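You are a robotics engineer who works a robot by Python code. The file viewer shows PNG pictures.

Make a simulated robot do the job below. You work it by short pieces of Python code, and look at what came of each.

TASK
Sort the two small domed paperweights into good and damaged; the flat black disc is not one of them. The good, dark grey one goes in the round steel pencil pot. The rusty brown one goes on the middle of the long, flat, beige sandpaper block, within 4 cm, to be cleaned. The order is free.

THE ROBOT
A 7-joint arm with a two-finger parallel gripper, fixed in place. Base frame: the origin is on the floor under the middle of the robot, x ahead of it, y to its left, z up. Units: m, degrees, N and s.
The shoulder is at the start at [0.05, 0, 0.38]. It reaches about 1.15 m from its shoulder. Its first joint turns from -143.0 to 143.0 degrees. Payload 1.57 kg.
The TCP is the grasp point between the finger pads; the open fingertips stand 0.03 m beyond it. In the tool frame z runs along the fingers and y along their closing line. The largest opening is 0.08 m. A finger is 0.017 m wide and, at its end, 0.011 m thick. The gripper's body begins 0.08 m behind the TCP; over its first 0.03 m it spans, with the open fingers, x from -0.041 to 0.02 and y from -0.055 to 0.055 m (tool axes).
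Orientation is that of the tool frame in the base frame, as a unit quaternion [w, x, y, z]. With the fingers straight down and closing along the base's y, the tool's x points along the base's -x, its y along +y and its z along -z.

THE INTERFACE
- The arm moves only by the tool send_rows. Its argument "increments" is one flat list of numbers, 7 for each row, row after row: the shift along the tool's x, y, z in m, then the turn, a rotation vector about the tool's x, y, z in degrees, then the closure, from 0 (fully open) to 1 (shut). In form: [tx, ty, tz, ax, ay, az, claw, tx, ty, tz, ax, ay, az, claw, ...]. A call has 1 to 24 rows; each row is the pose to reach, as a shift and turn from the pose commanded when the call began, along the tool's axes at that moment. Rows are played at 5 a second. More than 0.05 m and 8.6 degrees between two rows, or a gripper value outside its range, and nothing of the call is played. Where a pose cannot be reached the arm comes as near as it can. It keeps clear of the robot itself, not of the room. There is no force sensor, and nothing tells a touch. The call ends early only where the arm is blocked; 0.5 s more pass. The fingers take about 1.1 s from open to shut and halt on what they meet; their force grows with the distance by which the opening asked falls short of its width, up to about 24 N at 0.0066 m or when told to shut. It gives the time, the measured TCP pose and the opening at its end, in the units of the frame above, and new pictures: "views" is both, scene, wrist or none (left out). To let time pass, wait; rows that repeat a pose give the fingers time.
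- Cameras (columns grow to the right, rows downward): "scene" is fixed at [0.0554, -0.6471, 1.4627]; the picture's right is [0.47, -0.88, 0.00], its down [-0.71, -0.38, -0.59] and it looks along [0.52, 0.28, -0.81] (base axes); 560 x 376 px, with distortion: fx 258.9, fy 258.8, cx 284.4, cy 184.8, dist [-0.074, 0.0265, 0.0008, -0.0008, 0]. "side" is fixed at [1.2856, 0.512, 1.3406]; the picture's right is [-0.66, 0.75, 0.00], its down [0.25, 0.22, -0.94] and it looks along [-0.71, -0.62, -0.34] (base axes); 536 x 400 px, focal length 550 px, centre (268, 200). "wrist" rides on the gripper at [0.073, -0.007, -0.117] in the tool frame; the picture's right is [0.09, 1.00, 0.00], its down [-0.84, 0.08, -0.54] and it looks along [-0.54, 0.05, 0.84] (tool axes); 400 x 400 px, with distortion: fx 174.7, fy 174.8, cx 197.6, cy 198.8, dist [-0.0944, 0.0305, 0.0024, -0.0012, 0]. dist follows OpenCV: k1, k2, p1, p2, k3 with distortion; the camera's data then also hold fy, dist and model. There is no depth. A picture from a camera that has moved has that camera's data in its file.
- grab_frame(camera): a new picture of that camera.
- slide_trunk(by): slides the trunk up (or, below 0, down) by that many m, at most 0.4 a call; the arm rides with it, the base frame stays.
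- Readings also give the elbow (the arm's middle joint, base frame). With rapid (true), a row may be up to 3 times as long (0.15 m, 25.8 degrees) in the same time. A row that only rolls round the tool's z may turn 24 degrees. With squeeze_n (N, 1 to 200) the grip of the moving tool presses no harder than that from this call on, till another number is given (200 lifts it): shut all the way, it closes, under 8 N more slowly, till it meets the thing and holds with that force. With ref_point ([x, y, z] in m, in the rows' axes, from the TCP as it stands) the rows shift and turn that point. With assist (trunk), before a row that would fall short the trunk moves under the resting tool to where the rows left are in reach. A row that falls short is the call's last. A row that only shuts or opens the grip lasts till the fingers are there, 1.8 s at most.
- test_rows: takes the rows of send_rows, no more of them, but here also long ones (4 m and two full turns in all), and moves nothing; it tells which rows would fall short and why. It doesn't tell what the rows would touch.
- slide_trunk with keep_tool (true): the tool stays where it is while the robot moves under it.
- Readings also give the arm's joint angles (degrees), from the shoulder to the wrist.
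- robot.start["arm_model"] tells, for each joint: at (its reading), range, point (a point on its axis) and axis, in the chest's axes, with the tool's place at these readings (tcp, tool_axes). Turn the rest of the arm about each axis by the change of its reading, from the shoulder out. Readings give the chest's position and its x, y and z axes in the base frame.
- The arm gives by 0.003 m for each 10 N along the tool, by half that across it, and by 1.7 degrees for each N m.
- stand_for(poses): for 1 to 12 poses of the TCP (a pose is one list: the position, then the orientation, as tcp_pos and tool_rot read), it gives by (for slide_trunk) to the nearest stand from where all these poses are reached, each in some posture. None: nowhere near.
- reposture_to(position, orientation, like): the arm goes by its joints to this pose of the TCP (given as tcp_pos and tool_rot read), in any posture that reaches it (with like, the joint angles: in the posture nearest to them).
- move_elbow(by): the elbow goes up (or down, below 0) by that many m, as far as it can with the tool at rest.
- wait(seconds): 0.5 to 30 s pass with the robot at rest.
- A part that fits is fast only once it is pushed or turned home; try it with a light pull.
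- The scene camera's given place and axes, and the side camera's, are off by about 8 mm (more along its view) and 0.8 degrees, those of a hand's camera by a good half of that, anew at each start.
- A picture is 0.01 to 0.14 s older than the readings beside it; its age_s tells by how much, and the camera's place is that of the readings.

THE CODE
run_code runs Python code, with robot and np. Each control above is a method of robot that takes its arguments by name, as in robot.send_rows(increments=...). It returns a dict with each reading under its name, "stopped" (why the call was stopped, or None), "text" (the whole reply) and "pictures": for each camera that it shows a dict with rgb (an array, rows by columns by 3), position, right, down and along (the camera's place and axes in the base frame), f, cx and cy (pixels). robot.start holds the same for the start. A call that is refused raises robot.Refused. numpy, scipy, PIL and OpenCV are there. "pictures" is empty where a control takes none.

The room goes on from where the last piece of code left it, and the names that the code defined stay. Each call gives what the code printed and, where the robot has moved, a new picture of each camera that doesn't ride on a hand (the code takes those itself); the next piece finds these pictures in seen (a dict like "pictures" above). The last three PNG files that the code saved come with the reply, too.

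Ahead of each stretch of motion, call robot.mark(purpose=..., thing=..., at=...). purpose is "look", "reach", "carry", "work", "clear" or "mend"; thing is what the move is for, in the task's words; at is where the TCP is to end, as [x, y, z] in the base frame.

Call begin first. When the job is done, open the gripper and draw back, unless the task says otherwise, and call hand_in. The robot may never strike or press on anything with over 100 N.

Request:
begin()

```text
The code runs in /workdir/runs/start0.
time: 0.0
tcp_pos: [0.3804, 0.106, 0.7382]
tool_rot: [0.0, -0.001, 1.0, -0.001]
gripper_width: 0.0802
joint angles: [-12.7, -0.9, -2.5, 18.9, 5.3, 35.7, 14.0]
elbow: [0.1481, 0.0472, 0.9969]
trunk travel left (down, up): [-0.1, 0.11]
chest position: [0.0, 0.0008, 0.4652]
chest axes: [[1.0, 0.0, -0.0004], [0.0, 1.0, -0.0014], [0.0004, 0.0014, 1.0]]
at 0 s; pictures: scene, side
```

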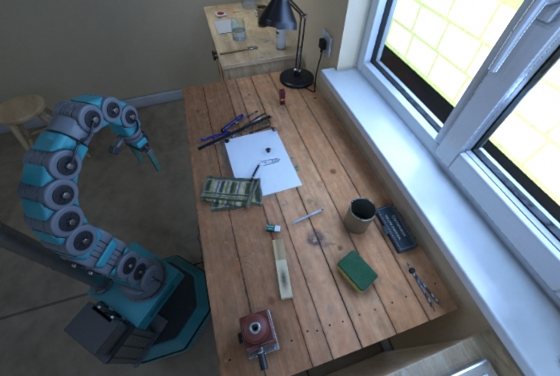

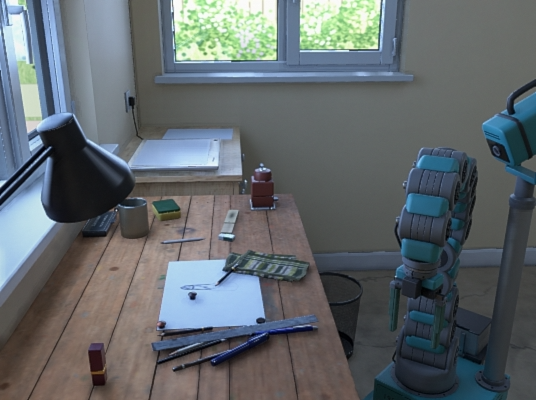

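```python
from PIL import Image
import cv2
print(robot.start.keys())
print(robot.start['text'])
print(robot.start['arm_model'])
P=robot.start['pictures']
for k,v in P.items():
    print(k,{a:b for a,b in v.items() if a!='rgb'})
def crop(rgb,box,s,name):
    im=Image.fromarray(rgb).crop(box)
    im=im.resize((im.width*s,im.height*s),Image.BICUBIC); im.save(name)
crop(P['scene']['rgb'],(180,80,420,320),5,'a.png')
crop(P['side']['rgb'],(80,170,340,390),5,'b.png')
w=robot.grab_frame(camera='wrist')
print(w['text'])
crop(w['pictures']['wrist']['rgb'],(0,0,400,400),2,'c.png')
```

```text
dict_keys(['stopped', 'text', 'time', 'tcp_pos', 'tool_rot', 'gripper_width', 'joint angles', 'elbow', 'trunk travel left (down, up)', 'chest position', 'chest axes', 'pictures', 'arm_model'])
time: 0.0
tcp_pos: [0.3804, 0.106, 0.7382]
tool_rot: [0.0, -0.001, 1.0, -0.001]
gripper_width: 0.0802
joint angles: [-12.7, -0.9, -2.5, 18.9, 5.3, 35.7, 14.0]
elbow: [0.1481, 0.0472, 0.9969]
trunk travel left (down, up): [-0.1, 0.11]
chest position: [0.0, 0.0008, 0.4652]
chest axes: [[1.0, 0.0, -0.0004], [0.0, 1.0, -0.0014], [0.0004, 0.0014, 1.0]]
{'at': [-12.7, -0.91, -2.52, 18.87, 5.28, 35.73, 14.03], 'range': [[-141.0, 141.0], [-24.0, 37.0], [-36.0, 36.0], [-17.0, 37.0], [-164.0, 164.0], [-39.0, 39.0], [-172.0, 172.0]], 'point': [[0.0499, -0.0005, -0.0847], [0.0464, -0.0016, 0.1442], [0.039, -0.0002, 0.2879], [0.1475, 0.0452, 0.5295], [0.2142, 0.0618, 0.5508], [0.3798, 0.1033, 0.4884], [0.3798, 0.1034, 0.4284]], 'axis': [[0.0004, 0.0014, -1.0], [-0.6597, 2.9266, 0.0037], [1.9488, 0.4391, 0.0966], [-0.8597, 3.8912, -0.3454], [0.9266, 0.2311, 0.2965], [-0.7272, 2.9105, 0.0045], [0.0006, 0.0017, -1.0]], 'slides': [False, False, False, False, False, False, False], 'tcp': [0.3799, 0.1037, 0.2734], 'tool_axes':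 [[-1.0, 0.0001, -0.0006], [0.0001, 1.0, 0.0017], [0.0006, 0.0017, -1.0]]}
scene {'position': array([ 0.0554, -0.6471,  1.4627]), 'right': array([ 0.4696, -0.8829,  0.    ]), 'down': array([-0.7134, -0.3795, -0.5891]), 'along': array([ 0.5201,  0.2766, -0.8081]), 'f': 258.9, 'cx': 284.4, 'cy': 184.8, 'fy': 258.8, 'dist': array([-0.074 ,  0.0265,  0.0008, -0.0008,  0.    ]), 'model': 'radial', 'age_s': 0.052}
wrist {'position': array([0.3078, 0.0994, 0.855 ]), 'right': array([-9.310e-02,  9.957e-01,  9.000e-04]), 'down': array([0.8372, 0.0778, 0.5413]), 'along': array([ 0.5389,  0.0512, -0.8408]), 'f': 174.7, 'cx': 197.6, 'cy': 198.8, 'fy': 174.8, 'dist': array([-0.0944,  0.0305,  0.0024, -0.0012,  0.    ]), 'model': 'radial', 'age_s': 0.046}
side {'position': array([1.2856, 0.512 , 1.3406]), 'right': array([-0.6604,  0.751 ,  0.    ]), 'down': array([ 0.2535,  0.2229, -0.9413]), 'along': array([-0.7069, -0.6216, -0.3376]), 'f': 549.5, 'cx': 268.0, 'cy': 200.0, 'age_s': 0.098}
taken
at 0 s; pictures: a.png, b.png, c.png
```

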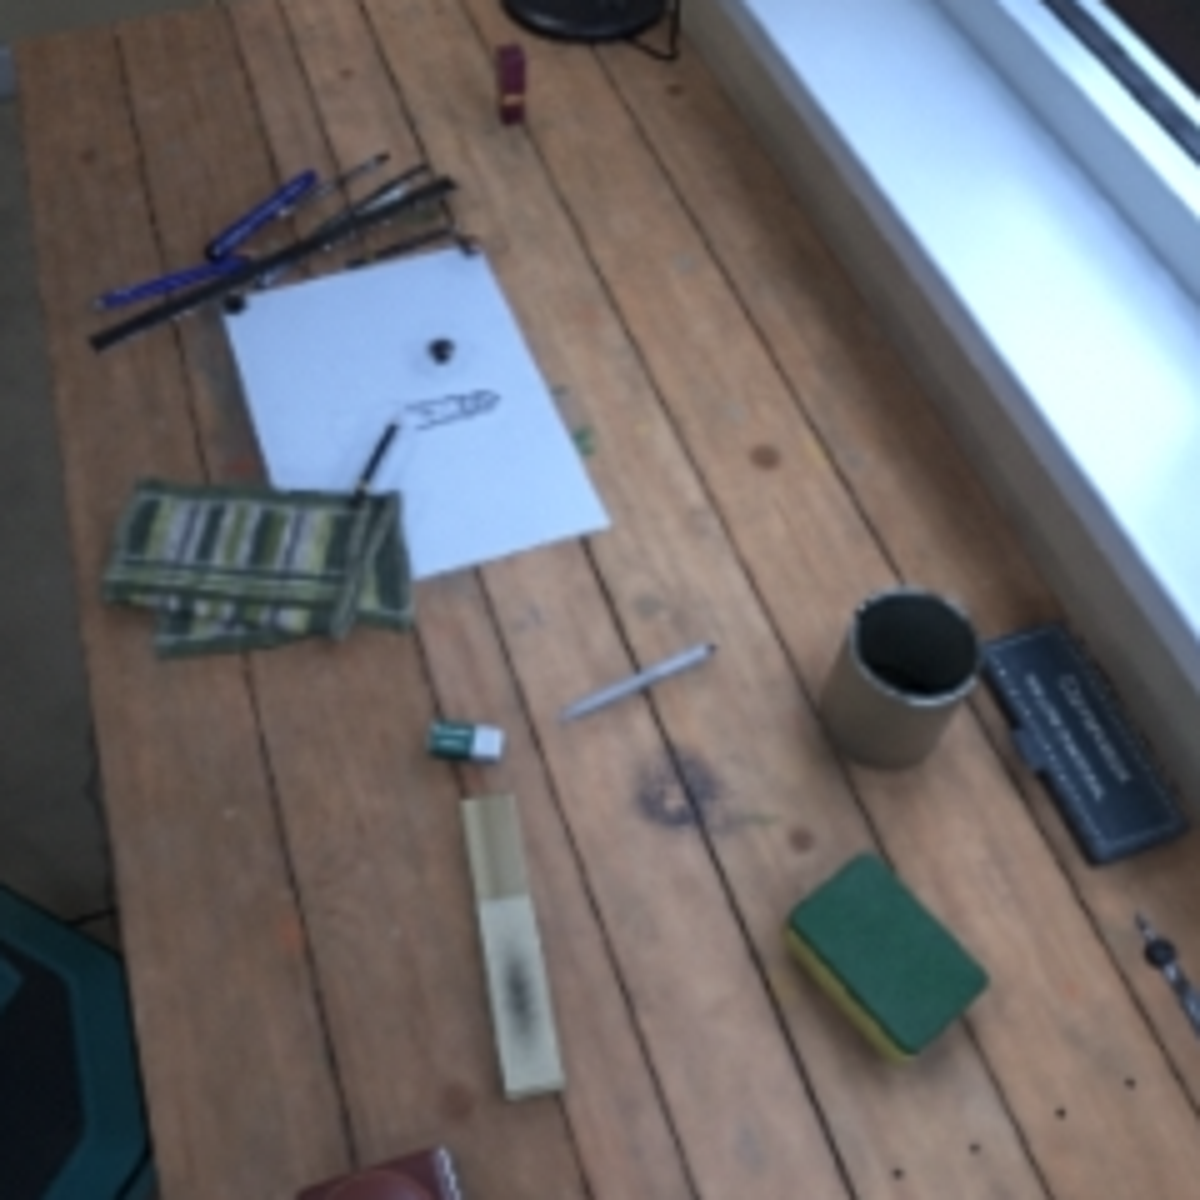

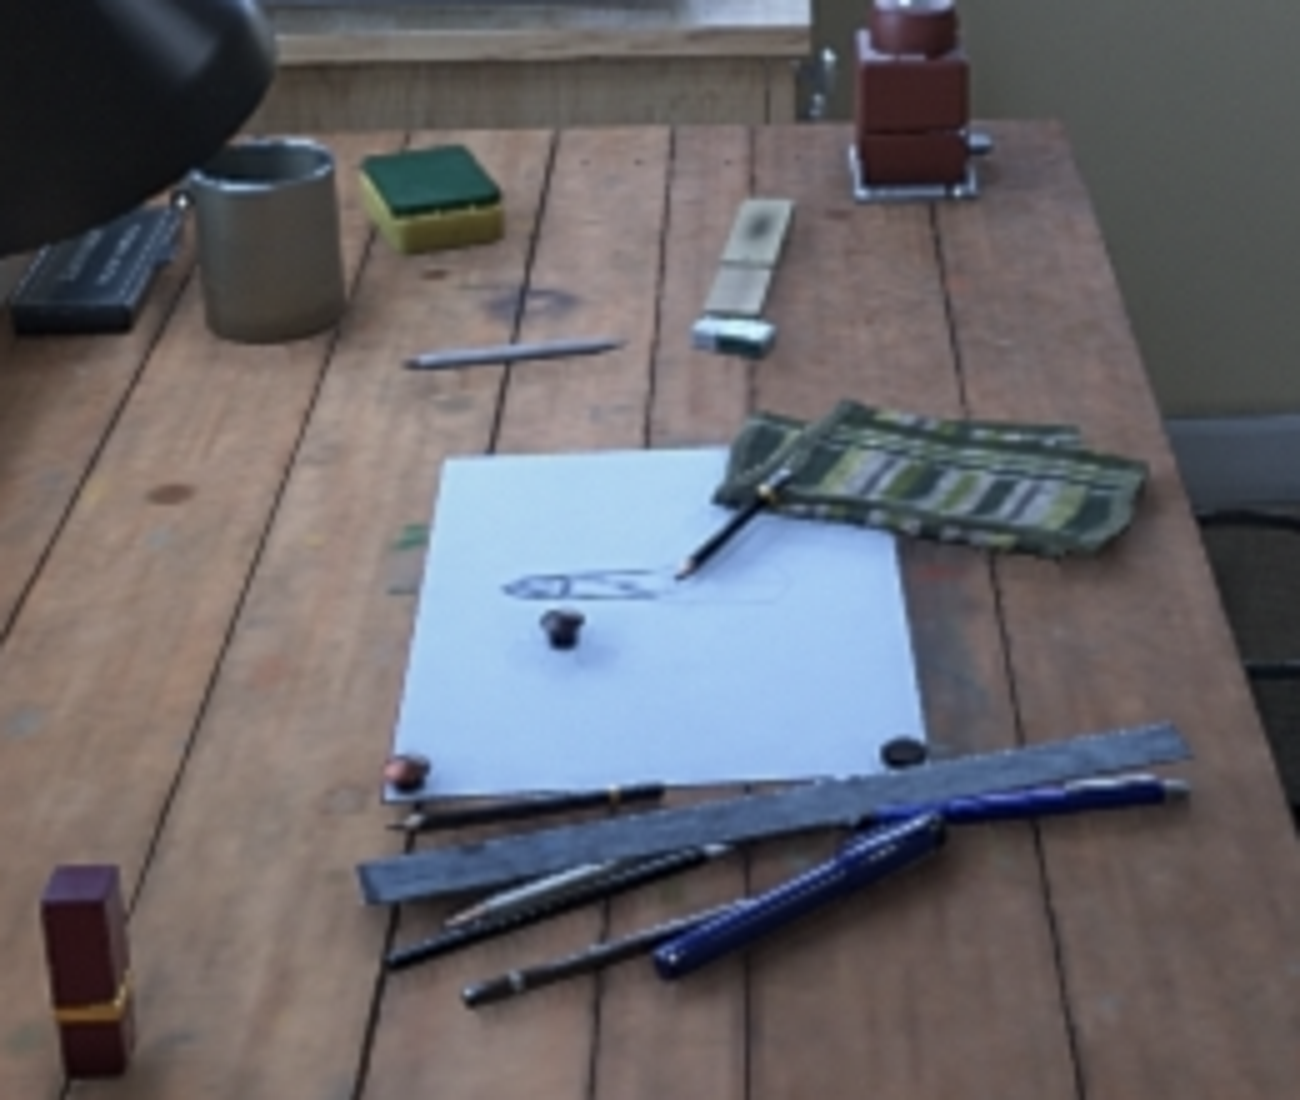

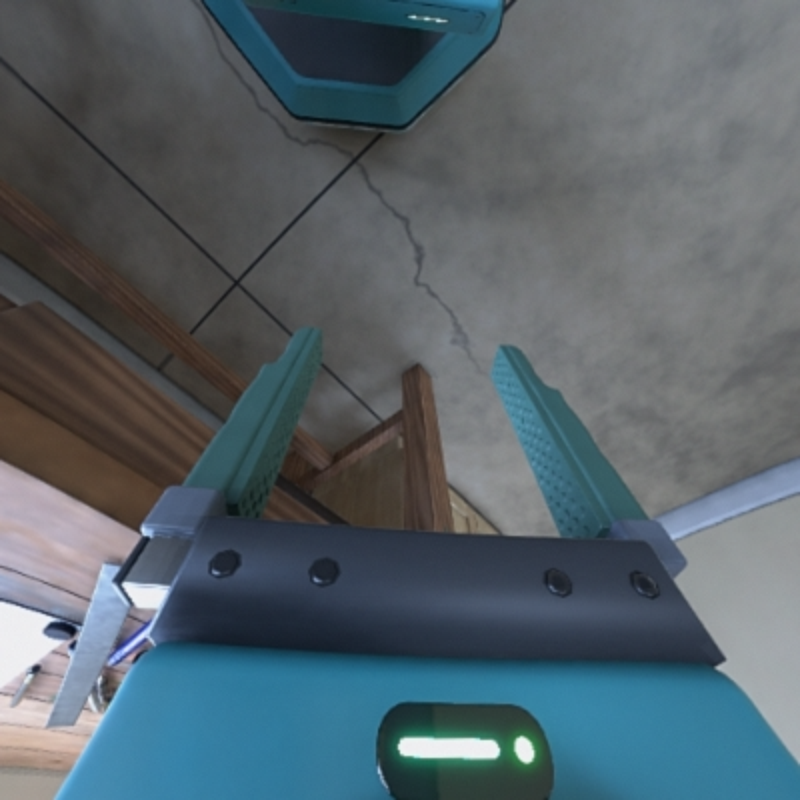

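```python
from scipy.spatial.transform import Rotation as Rot, Slerp
def Kof(c): return np.array([[c['f'],0,c['cx']],[0,c.get('fy',c['f']),c['cy']],[0,0,1.]])
def Rof(c): return np.array([c['right'],c['down'],c['along']],float)
def ray(c,uv):
    d=c.get('dist',np.zeros(5))
    p=cv2.undistortPointsIter(np.array([[uv]],float),Kof(c),np.array(d,float),None,None,(3,100,1e-9))[0,0]
    v=Rof(c).T@np.array([p[0],p[1],1]); return np.array(c['position'],float),v/np.linalg.norm(v)
def proj(c,X):
    X=np.atleast_2d(X).astype(float)
    Y=(X-c['position'])@Rof(c).T
    return cv2.projectPoints(Y,np.zeros(3),np.zeros(3),Kof(c),np.array(c.get('dist',np.zeros(5)),float))[0][:,0]
def tri(*obs):
    A=np.zeros((3,3));b=np.zeros(3);rs=[ray(c,u) for c,u in obs]
    for o,v in rs:
        M=np.eye(3)-np.outer(v,v);A+=M;b+=M@o
    X=np.linalg.solve(A,b)
    return X,[float(np.linalg.norm(np.cross(X-o,v))) for o,v in rs]
def onz(c,uv,z):
    o,v=ray(c,uv);return o+v*(z-o[2])/v[2]
S=P['scene'];D=P['side']
def a(x,y): return (180+x/5-0.5,80+y/5-0.5)
def b(x,y): return (80+x/5-0.5,170+y/5-0.5)
pairs={'grey':(a(441,350),b(563,628)),'rust':(a(464,244),b(407,771)),'disc':(a(234,303),b(903,751)),
'paperc':(a(611,524),b(443,461)),'paperc2':(a(481,246),b(384,799)),'pot_top':(a(917,645),b(262,163)),'knot':(a(765,457),b(169,493)),'knot2':(a(801,839),b(434,273)),
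'blk_far1':(a(506,1092),b(795,201)),'blk_far2':(a(563,1085),b(744,200)),'stump':(a(715,648),b(404,364)),'stump2':(a(560,719),b(625,344)),'rulerend':(a(95,346),b(1183,741)),'rulerend2':(a(452,183),b(366,884)),'lip':(a(510,50),b(82,882)),'penciltip':(a(402,413),b(677,579))}
for k,(u,v) in pairs.items():
    X,e=tri((S,u),(D,v));print(k,X.round(4),np.round(e,4))
crop(D['rgb'],(140,270,280,350),9,'a.png')
crop(S['rgb'],(210,105,300,170),12,'b.png')
```

```text
grey [ 0.6234 -0.2781  0.7624] [0.0034 0.0034]
rust [ 0.7352 -0.2367  0.7629] [0.0058 0.0058]
disc [ 0.5946 -0.1104  0.7593] [0.0043 0.0043]
paperc [ 0.5443 -0.4568  0.7528] [0.0029 0.0029]
paperc2 [ 0.7458 -0.2429  0.7536] [0.0028 0.0028]
pot_top [ 0.4894 -0.6689  0.8396] [0.0022 0.0022]
knot [ 0.6503 -0.5276  0.7517] [0.0032 0.0032]
knot2 [ 0.3925 -0.6532  0.7509] [0.0026 0.0026]
blk_far1 [ 0.1872 -0.5686  0.7579] [0.0021 0.0021]
blk_far2 [ 0.2047 -0.5934  0.7572] [0.0027 0.0027]
stump [ 0.4869 -0.5585  0.7542] [0.0035 0.0035]
stump2 [ 0.394  -0.4934  0.7545] [0.0017 0.0017]
rulerend [ 0.51   -0.0388  0.7542] [0.0033 0.0033]
rulerend2 [ 0.7932 -0.1899  0.7641] [0.0035 0.0035]
lip [ 0.9045 -0.1848  0.8247] [0.0031 0.0031]
penciltip [ 0.5578 -0.2812  0.758 ] [0.0012 0.0012]
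at 0 s; pictures: a.png, b.png
```

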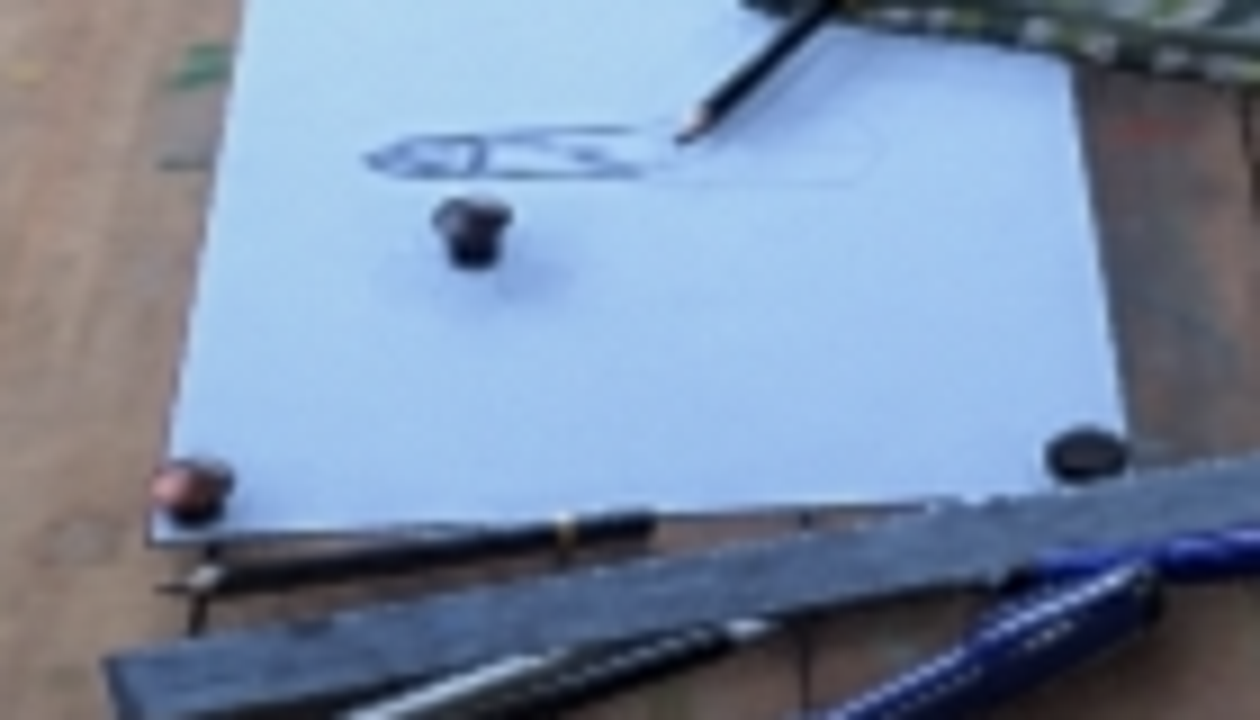

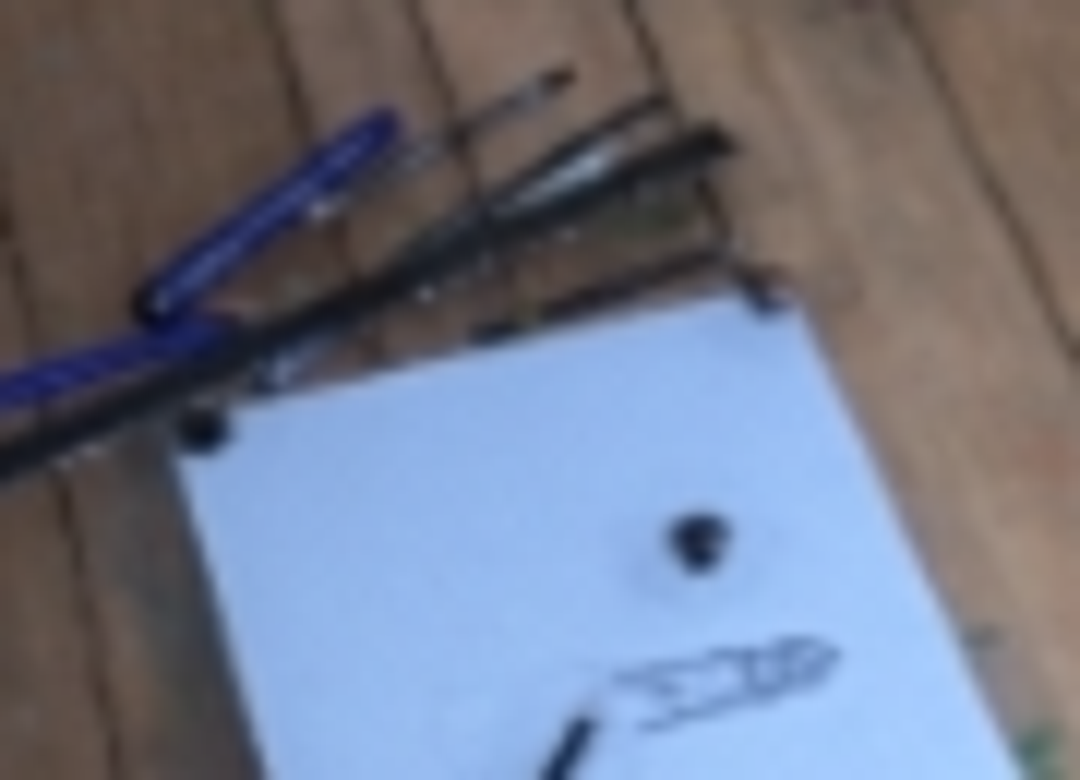

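```python
zt=0.752
for k,u in {'blk1':a(462,800),'blk2':a(514,793),'blk3':a(563,1085),'blk4':a(506,1092),'pad1':a(479,903),'pad2':a(529,896)}.items():
    print(k,onz(S,u,0.758).round(4))
for k,u in {'blk1':b(764,316),'blk2':b(705,313),'blk3':b(744,200),'blk4':b(795,201),'pad1':b(775,265),'pad2':b(722,263)}.items():
    print(k,onz(D,u,0.758).round(4))
for u in [a(853,640),a(983,652),a(905,588),a(930,703)]: print('rim',onz(S,u,0.84).round(4))
for u in [b(190,170),b(335,160),b(262,139),b(262,189)]: print('rimD',onz(D,u,0.84).round(4))
for u in [(184,88),(200,250),(220,370),(322,72),(455,310)]: print('edge',onz(S,u,zt).round(3))
print('lamp',tri((S,(277,17)),(D,(88,178))))
print('sharp',tri((S,(256,327)),(D,(263,168))))
crop(D['rgb'],(370,230,470,350),8,'a.png')
crop(S['rgb'],(95,95,185,185),10,'b.png')
crop(D['rgb'],(100,180,180,250),12,'c.png')
def qdown(yaw):
    R=Rot.from_euler('z',yaw,degrees=True)*Rot.from_quat([0,1,0,0]); q=R.as_quat(); return [q[3],q[0],q[1],q[2]]
for nm,p,y in [('grey',[0.623,-0.278,0.785],-20),('greyup',[0.623,-0.278,0.92],-20),('pot',[0.489,-0.669,0.80],-50),('potup',[0.489,-0.669,0.92],-50),('rust',[0.735,-0.237,0.785],45),('rustup',[0.735,-0.237,0.88],45),('blk',[0.26,-0.52,0.79],-10),('blk',[0.26,-0.52,0.88],-10)]:
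    print(nm,robot.stand_for(poses=[p+qdown(y)])['text'])
```

```text
blk1 [ 0.3169 -0.4667  0.758 ]
blk2 [ 0.3351 -0.4914  0.758 ]
blk3 [ 0.2026 -0.5915  0.758 ]
blk4 [ 0.1857 -0.5671  0.758 ]
pad1 [ 0.2673 -0.5057  0.758 ]
pad2 [ 0.284  -0.5285  0.758 ]
blk1 [ 0.3251 -0.4606  0.758 ]
blk2 [ 0.3433 -0.4875  0.758 ]
blk3 [ 0.2076 -0.5944  0.758 ]
blk4 [ 0.1886 -0.5702  0.758 ]
pad1 [ 0.2691 -0.5076  0.758 ]
pad2 [ 0.2868 -0.5322  0.758 ]
rim [ 0.4732 -0.6342  0.84  ]
rim [ 0.5002 -0.7022  0.84  ]
rim [ 0.5208 -0.6493  0.84  ]
rim [ 0.4549 -0.6854  0.84  ]
rimD [ 0.5216 -0.6912  0.84  ]
rimD [ 0.4612 -0.6462  0.84  ]
rimD [ 0.4669 -0.7038  0.84  ]
rimD [ 0.5135 -0.6385  0.84  ]
edge [0.795 0.292 0.752]
edge [ 0.192 -0.298  0.752]
edge [-0.018 -0.52   0.752]
edge [ 1.232 -0.239  0.752]
edge [ 0.367 -0.982  0.752]
lamp (array([ 0.89602059, -0.17116505,  1.10747819]), [0.0007799999534667757, 0.0007799999534667593])
sharp (array([ 0.08996855, -0.56126018,  0.86774588]), [0.0012384455540452575, 0.0012384455540449904])
grey by: None
greyup by: None
pot by: None
potup by: None
rust by: None
rustup by: None
blk by: 0.1
blk by: None
at 0 s; pictures: scene, side, a.png, b.png, c.png
```

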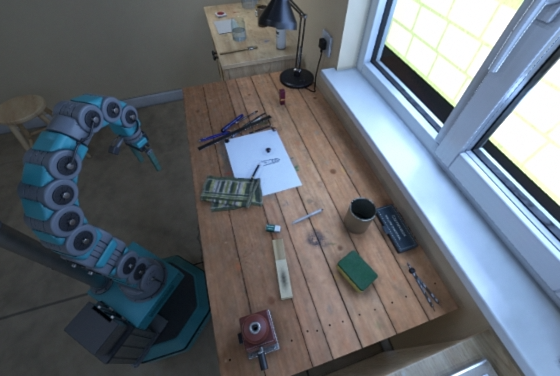

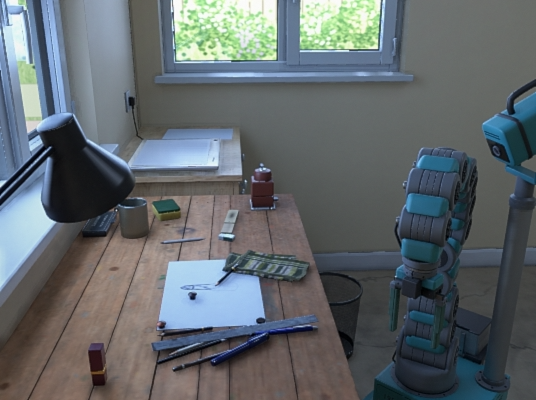

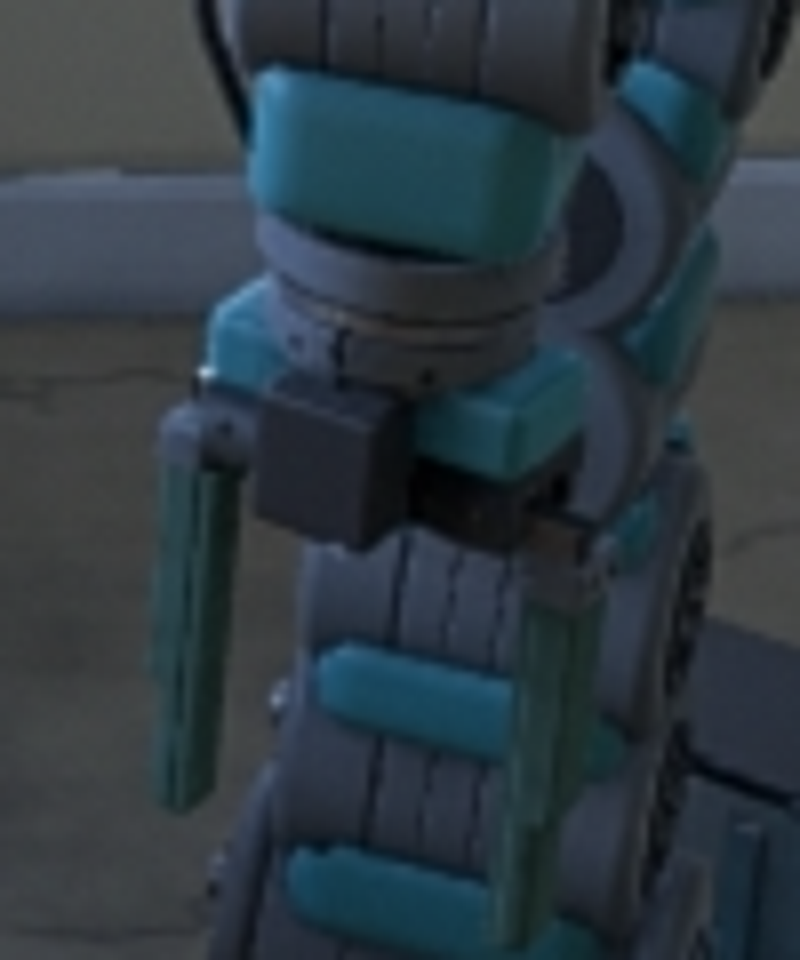

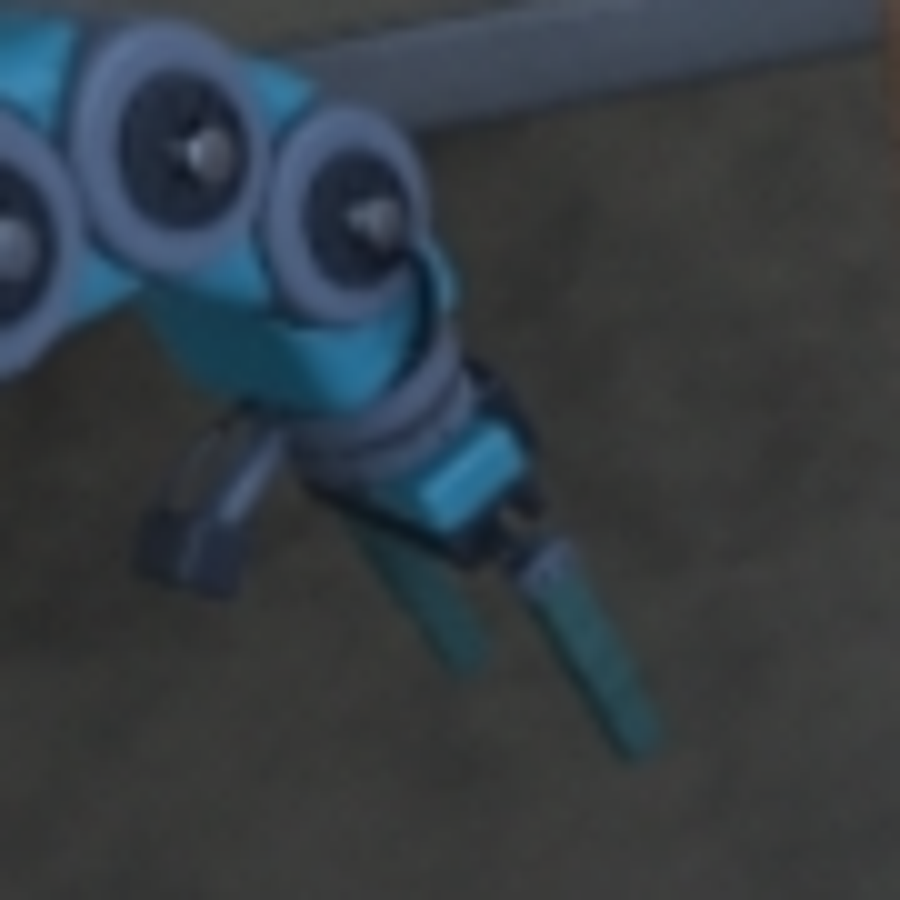

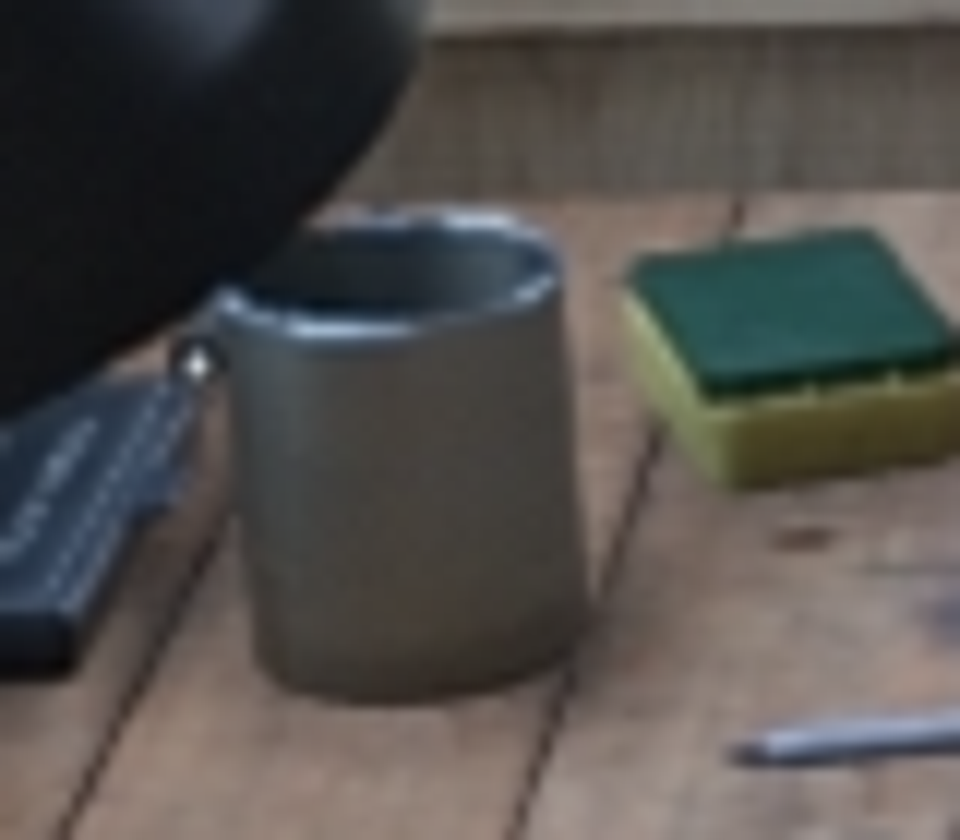

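```python
def Rtool(az,tilt,roll=0):
    # fingers lean outward (toward azimuth az) by tilt; roll about tool z
    return Rot.from_euler('z',az,degrees=True)*Rot.from_euler('y',-tilt,degrees=True)*Rot.from_quat([0,1,0,0])*Rot.from_euler('z',roll,degrees=True)
def qw(R):
    q=R.as_quat(); return [float(q[3]),float(q[0]),float(q[1]),float(q[2])]
def Rq(q): return Rot.from_quat([q[1],q[2],q[3],q[0]])
print(Rtool(0,30).as_matrix().round(2))
import time
t0=time.time()
for nm,tip in [('grey',[0.623,-0.278,0.755]),('greyup',[0.623,-0.278,0.85]),('rust',[0.735,-0.237,0.755]),('rustup',[0.735,-0.237,0.82]),('pot',[0.489,-0.669,0.79]),('potup',[0.489,-0.669,0.86]),('blk',[0.25,-0.535,0.765]),('blkup',[0.25,-0.535,0.82])]:
    az=np.degrees(np.arctan2(tip[1],tip[0]-0.05))
    out=[]
    for t in [5,10,15,20,25,30,35,40,45,50,60]:
        R=Rtool(az,t); p=np.array(tip)-R.apply([0,0,0.03])
        r=robot.stand_for(poses=[list(map(float,p))+qw(R)])
        out.append((t,r.get('by')))
    print(nm,round(az),out,time.time()-t0)
```

```text
[[-0.87  0.    0.5 ]
 [ 0.    1.    0.  ]
 [-0.5   0.   -0.87]]
grey -26 [(5, None), (10, 0.1), (15, 0.1), (20, 0.1), (25, 0.1), (30, 0.1), (35, 0.1), (40, 0.0), (45, 0.0), (50, 0.0), (60, 0.0)] 0.8189129829406738
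greyup -26 [(5, None), (10, None), (15, None), (20, 0.1), (25, 0.1), (30, 0.1), (35, 0.1), (40, 0.1), (45, 0.1), (50, 0.1), (60, 0.0)] 1.5864531993865967
rust -19 [(5, None), (10, None), (15, None), (20, 0.1), (25, 0.1), (30, 0.1), (35, 0.1), (40, 0.1), (45, 0.1), (50, 0.1), (60, 0.0)] 2.3597724437713623
rustup -19 [(5, None), (10, None), (15, None), (20, None), (25, 0.1), (30, 0.1), (35, 0.1), (40, 0.1), (45, 0.1), (50, 0.1), (60, 0.1)] 3.1024179458618164
pot -57 [(5, None), (10, None), (15, None), (20, None), (25, None), (30, None), (35, 0.1), (40, 0.1), (45, 0.1), (50, 0.1), (60, 0.1)] 3.8876280784606934
potup -57 [(5, None), (10, None), (15, None), (20, None), (25, None), (30, None), (35, None), (40, None), (45, 0.1), (50, 0.1), (60, 0.1)] 4.6337361335754395
blk -70 [(5, 0.1), (10, 0.1), (15, 0.1), (20, 0.1), (25, 0.1), (30, 0.0), (35, 0.0), (40, 0.0), (45, 0.0), (50, 0.0), (60, 0.0)] 5.422201633453369
blkup -70 [(5, None), (10, 0.1), (15, 0.1), (20, 0.1), (25, 0.1), (30, 0.1), (35, 0.1), (40, 0.0), (45, 0.0), (50, 0.0), (60, 0.0)] 6.2337729930877686
at 0 s; pictures: scene, side
```

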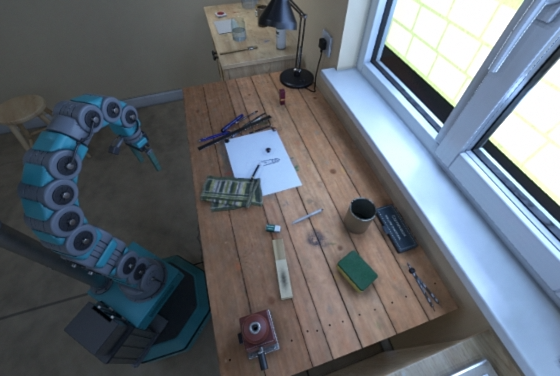

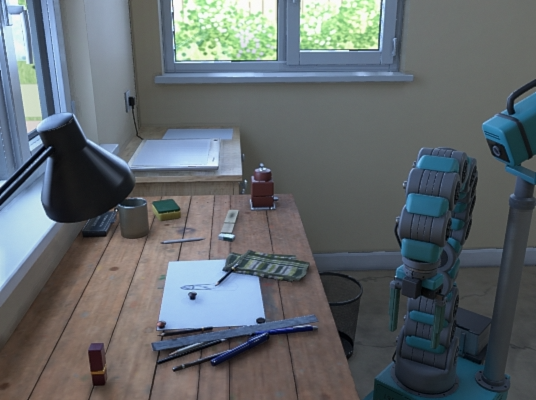

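```python
robot.mark(purpose='reach',thing='good dark grey paperweight',at=[0.61,-0.272,0.785])
r=robot.slide_trunk(by=0.11)
print(r['text'])
last=r
w1=robot.grab_frame(camera='wrist')['pictures']['wrist']
crop(w1['rgb'],(0,0,400,400),2,'c.png')
```

```text
time: 1.9
tcp_pos: [0.3797, 0.106, 0.8471]
tool_rot: [0.0, -0.001, 1.0, -0.001]
gripper_width: 0.0802
joint angles: [-12.9, -0.9, -2.4, 18.8, 5.1, 35.8, 14.2]
elbow: [0.144, 0.0459, 1.1015]
trunk travel left (down, up): [-0.21, 0.0]
chest position: [0.0003, 0.0013, 0.5733]
chest axes: [[1.0, 0.0, -0.0004], [0.0, 1.0, -0.0014], [0.0004, 0.0014, 1.0]]
at 2 s; pictures: scene, side, c.png
```

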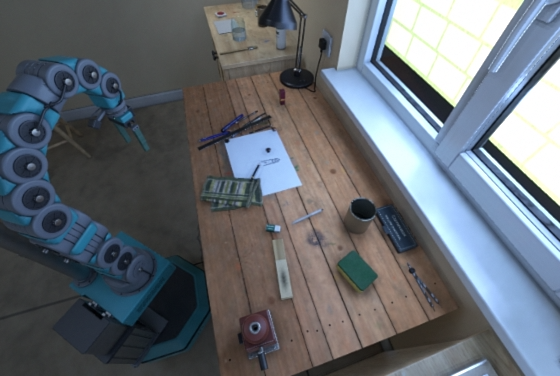

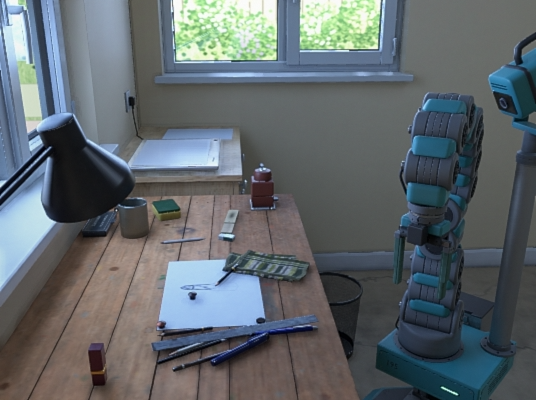

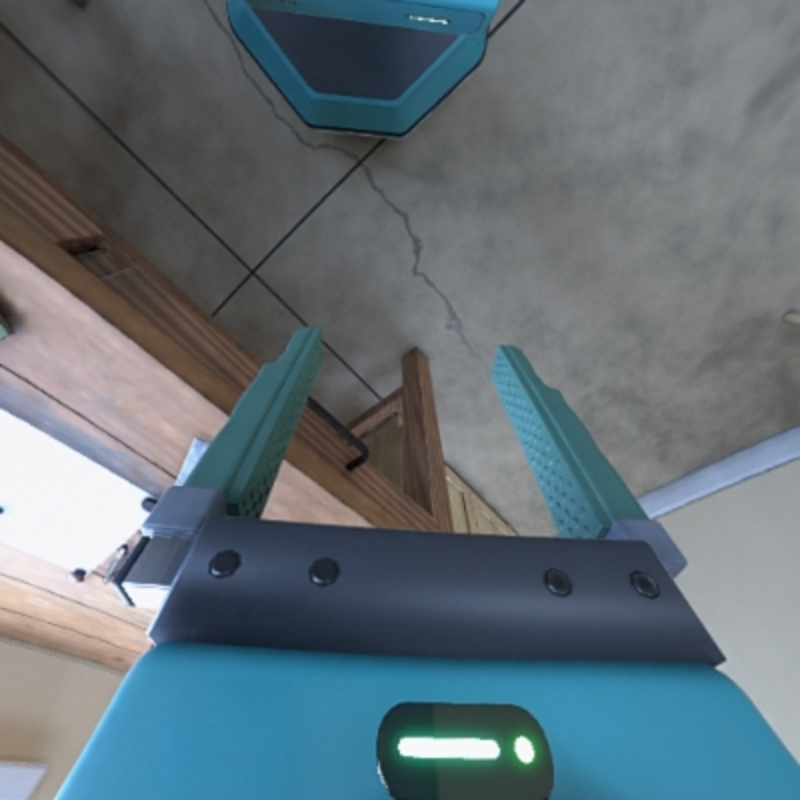

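```python
from scipy.interpolate import CubicSpline, PchipInterpolator
from scipy.spatial.transform import RotationSpline
cmd={'p':np.array(last['tcp_pos']),'R':Rq(last['tool_rot']),'c':0.0}
def rows_of(poses,base=None):
    base=base or cmd; out=[]
    for p,R,c in poses:
        out+=list(base['R'].inv().apply(np.array(p)-base['p']))+list((base['R'].inv()*R).as_rotvec(degrees=True))+[c]
    return [float(x) for x in out]
def tcp_of(tip,R): return np.array(tip,float)-R.apply([0,0,0.03])
def test(poses):
    return robot.test_rows(increments=rows_of(poses))
R=Rtool(-26,25)
r=test([(tcp_of([0.6,-0.267,0.82],R),R,0.5)])
print(r)
R=Rtool(-26,10)
r=test([(tcp_of([0.6,-0.267,0.82],R),R,0.5)])
print(r)
```

```text
{'stopped': None, 'text': 'every row is in reach', 'every row is in reach': '', 'pictures': {}}
{'stopped': None, 'text': 'every row is in reach', 'every row is in reach': '', 'pictures': {}}
at 2 s; pictures: scene, side
```

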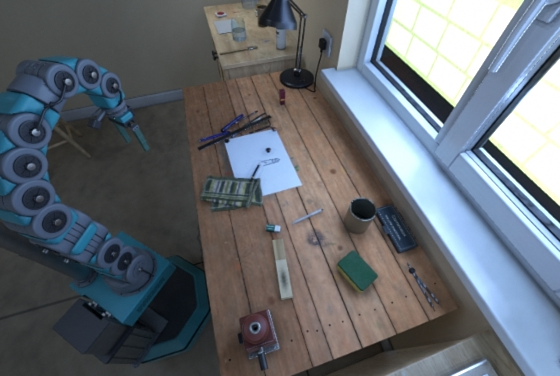

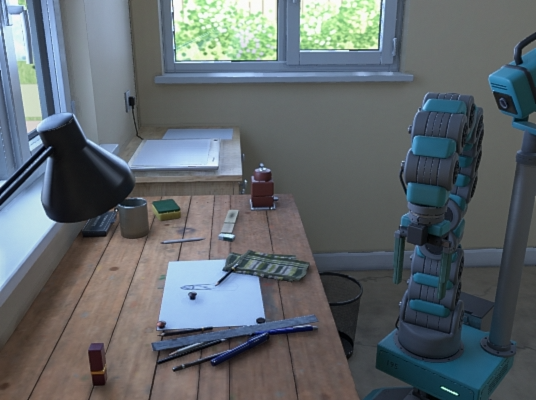

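```python
def ok(tip,R):
    t=test([(tcp_of(tip,R),R,0.5)])['text']; return t.startswith('every'),t
for nm,tip,azs in [('grey',[0.623,-0.278,0.755],[-26]),('greyup',[0.623,-0.278,0.82],[-26]),('rust',[0.735,-0.237,0.755],[-19,0,15,30,45]),('rustup',[0.735,-0.237,0.80],[-19,0,15,30,45]),('pot',[0.489,-0.669,0.78],[-57]),('pot',[0.495,-0.68,0.81],[-57]),('potup',[0.47,-0.64,0.86],[-57]),('blk',[0.25,-0.535,0.765],[-70,-50]),('blkup',[0.25,-0.535,0.82],[-70,-50])]:
    for az in azs:
        for t in range(0,62,3):
            o,tx=ok(tip,Rtool(az,t))
            if o: break
        print(nm,tip,az,t,o)
print(ok([0.489,-0.669,0.78],Rtool(-57,20)))
```

```text
grey [0.623, -0.278, 0.755] -26 6 True
greyup [0.623, -0.278, 0.82] -26 12 True
rust [0.735, -0.237, 0.755] -19 15 True
rust [0.735, -0.237, 0.755] 0 18 True
rust [0.735, -0.237, 0.755] 15 18 True
rust [0.735, -0.237, 0.755] 30 24 True
rust [0.735, -0.237, 0.755] 45 33 True
rustup [0.735, -0.237, 0.8] -19 21 True
rustup [0.735, -0.237, 0.8] 0 21 True
rustup [0.735, -0.237, 0.8] 15 24 True
rustup [0.735, -0.237, 0.8] 30 30 True
rustup [0.735, -0.237, 0.8] 45 45 True
pot [0.489, -0.669, 0.78] -57 33 True
pot [0.495, -0.68, 0.81] -57 36 True
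potup [0.47, -0.64, 0.86] -57 36 True
blk [0.25, -0.535, 0.765] -70 0 True
blk [0.25, -0.535, 0.765] -50 0 True
blkup [0.25, -0.535, 0.82] -70 6 True
blkup [0.25, -0.535, 0.82] -50 9 True
(False, 'would fall short: row 1 (row 1: joint 6 at its end (1 is at the shoulder); short by 0.092 m and 7.0 degrees; no clear posture reaches the last pose from here; it does with the tool turned by [-13.0, -8.0, 0.0] degrees about the base axes; with assist the robot looks for a place from which the rows are in reach)')
at 2 s; pictures: scene, side
```

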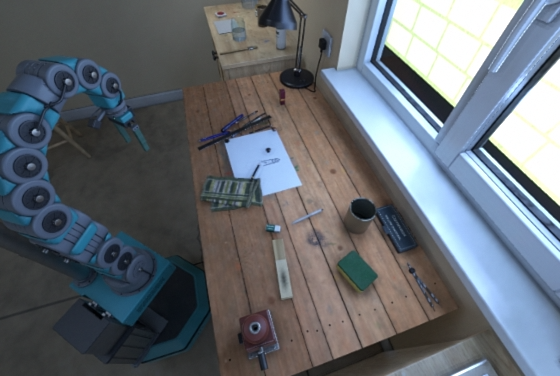

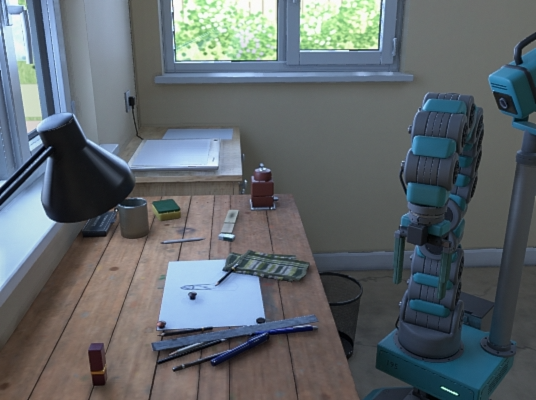

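```python
def plan(wps,step=0.035,ang=6.0,minrows=3,base=None,ease=True):
    # wps: list of (tcp pos, R, claw); smooth curve from the commanded pose through them
    base=base or cmd
    W=[(base['p'],base['R'],base['c'])]+list(wps)
    d=[max(np.linalg.norm(np.array(W[i+1][0])-W[i][0])/step,(W[i][1].inv()*W[i+1][1]).magnitude()*57.3/ang,1e-3) for i in range(len(W)-1)]
    s=np.r_[0,np.cumsum(d)]
    ps=PchipInterpolator(s,np.array([w[0] for w in W]))
    rv=PchipInterpolator(s,np.array([(W[0][1].inv()*w[1]).as_rotvec() for w in W]))
    n=max(minrows,int(np.ceil(s[-1]*1.25)))
    u=np.arange(1,n+1)/n
    if ease: u=u-0.5*np.sin(2*np.pi*u)/(2*np.pi)
    return [(ps(x*s[-1]),W[0][1]*Rot.from_rotvec(rv(x*s[-1])),float(np.interp(x*s[-1],s,[w[2] for w in W]))) for x in u]
shots=[]
def go(poses,views='wrist',**kw):
    global last
    t=test(poses)['text']
    if not t.startswith('every'):
        print('NOT SENT',t); return None
    r=robot.send_rows(increments=rows_of(poses),views='none',**kw)
    last=r
    cmd.update(p=np.array(poses[-1][0]),R=poses[-1][1],c=poses[-1][2])
    print(r['text'])
    print('err',(np.array(r['tcp_pos'])-cmd['p']).round(4),(cmd['R'].inv()*Rq(r['tool_rot'])).as_rotvec(degrees=True).round(2),'stopped',r['stopped'])
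    return r
def shot(name='c.png',s=3):
    w=robot.grab_frame(camera='wrist')['pictures']['wrist']
    w['tcp']=np.array(last['tcp_pos']);w['R']=Rq(last['tool_rot']);w['width']=last['gripper_width']
    shots.append(w); crop(w['rgb'],(0,0,400,400),s,name); return w
w1['tcp']=np.array(last['tcp_pos']);w1['R']=Rq(last['tool_rot']);w1['width']=0.0802; shots.append(w1)
R1=Rtool(-21,20)
poses=plan([(tcp_of([0.565,-0.205,0.84],R1),R1,0.45)])
print(len(poses))
go(poses); w=shot()
print(proj(w,[[0.6234,-0.2781,0.7624],[0.7352,-0.2367,0.7629],[0.5946,-0.1104,0.7593]])*3)
```

```text
13
time: 5.8
tcp_pos: [0.5563, -0.2025, 0.8675]
tool_rot: [0.169, 0.181, 0.968, -0.032]
gripper_width: 0.0436
joint angles: [9.0, 4.9, 6.5, 13.2, -14.8, 30.6, 3.5]
elbow: [0.2483, -0.1027, 1.0781]
joints allow a turn about the tool's z of: [180.0, -180.0]
trunk travel left (down, up): [-0.21, 0.0]
chest position: [0.0006, 0.0004, 0.5744]
chest axes: [[1.0, 0.0, -0.0012], [0.0, 1.0, -0.0002], [0.0012, 0.0002, 1.0]]
err [ 0.0009 -0.0012 -0.0007] [0.11 0.19 0.16] stopped None
[[495.16780679 528.1196568 ]
 [623.6304639  634.00599259]
 [837.68862265 405.55052011]]
at 6 s; pictures: scene, side, c.png
```

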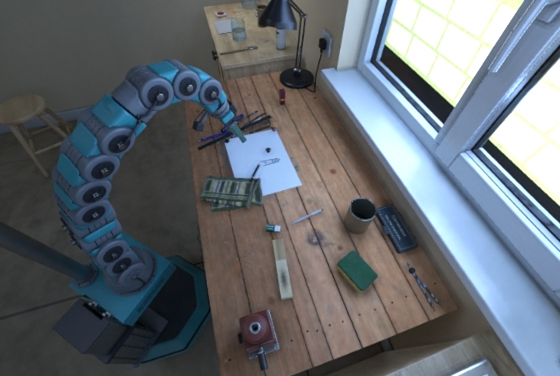

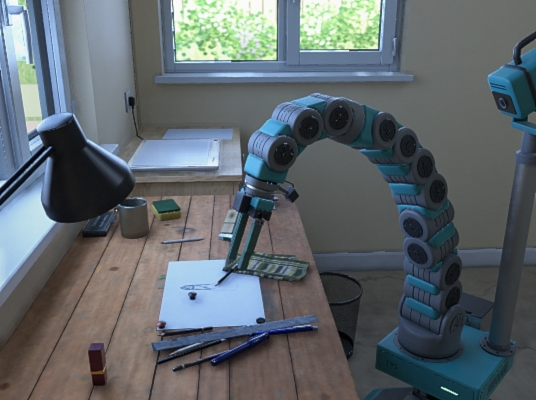

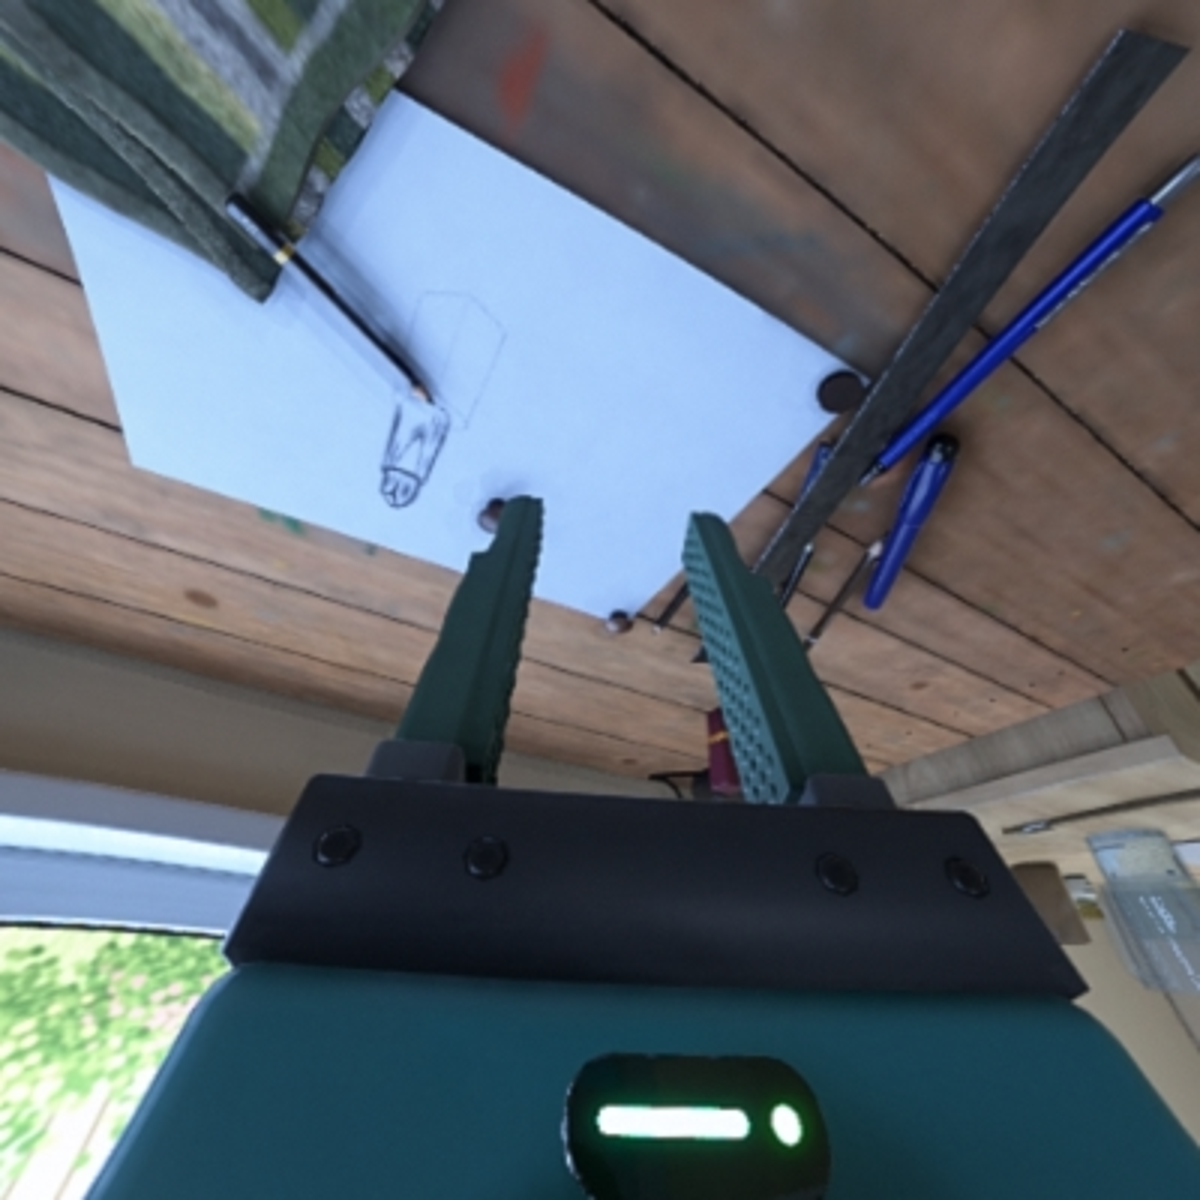

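```python
Rg=Rtool(-26,20)
tipg=np.array([0.625,-0.278,0.756])
pre=tipg-Rg.apply([0,0,0.045])
poses=plan([(tcp_of(pre,Rg),Rg,0.45)],step=0.03)
print(len(poses))
go(poses); w=shot()
print(proj(w,[[0.6234,-0.2781,0.7624],[0.7352,-0.2367,0.7629],[0.5946,-0.1104,0.7593]])*3)
```

```text
4
time: 7.1
tcp_pos: [0.6011, -0.2693, 0.8275]
tool_rot: [0.168, 0.224, 0.959, -0.037]
gripper_width: 0.0436
joint angles: [11.2, 8.4, 8.0, 11.0, -16.1, 29.9, 2.7]
elbow: [0.3002, -0.1342, 1.0462]
joints allow a turn about the tool's z of: [170.0, -170.0]
trunk travel left (down, up): [-0.21, 0.0]
chest position: [0.0008, 0.0002, 0.5745]
chest axes: [[1.0, 0.0, -0.0015], [0.0, 1.0, 0.0001], [0.0015, -0.0001, 1.0]]
err [-0.0008 -0.0025  0.001 ] [-0.15  0.18  0.32] stopped None
[[ 596.16658214  497.73563721]
 [ 749.28552111  633.91978967]
 [1151.42585444  256.47488375]]
at 7 s; pictures: scene, side, c.png
```

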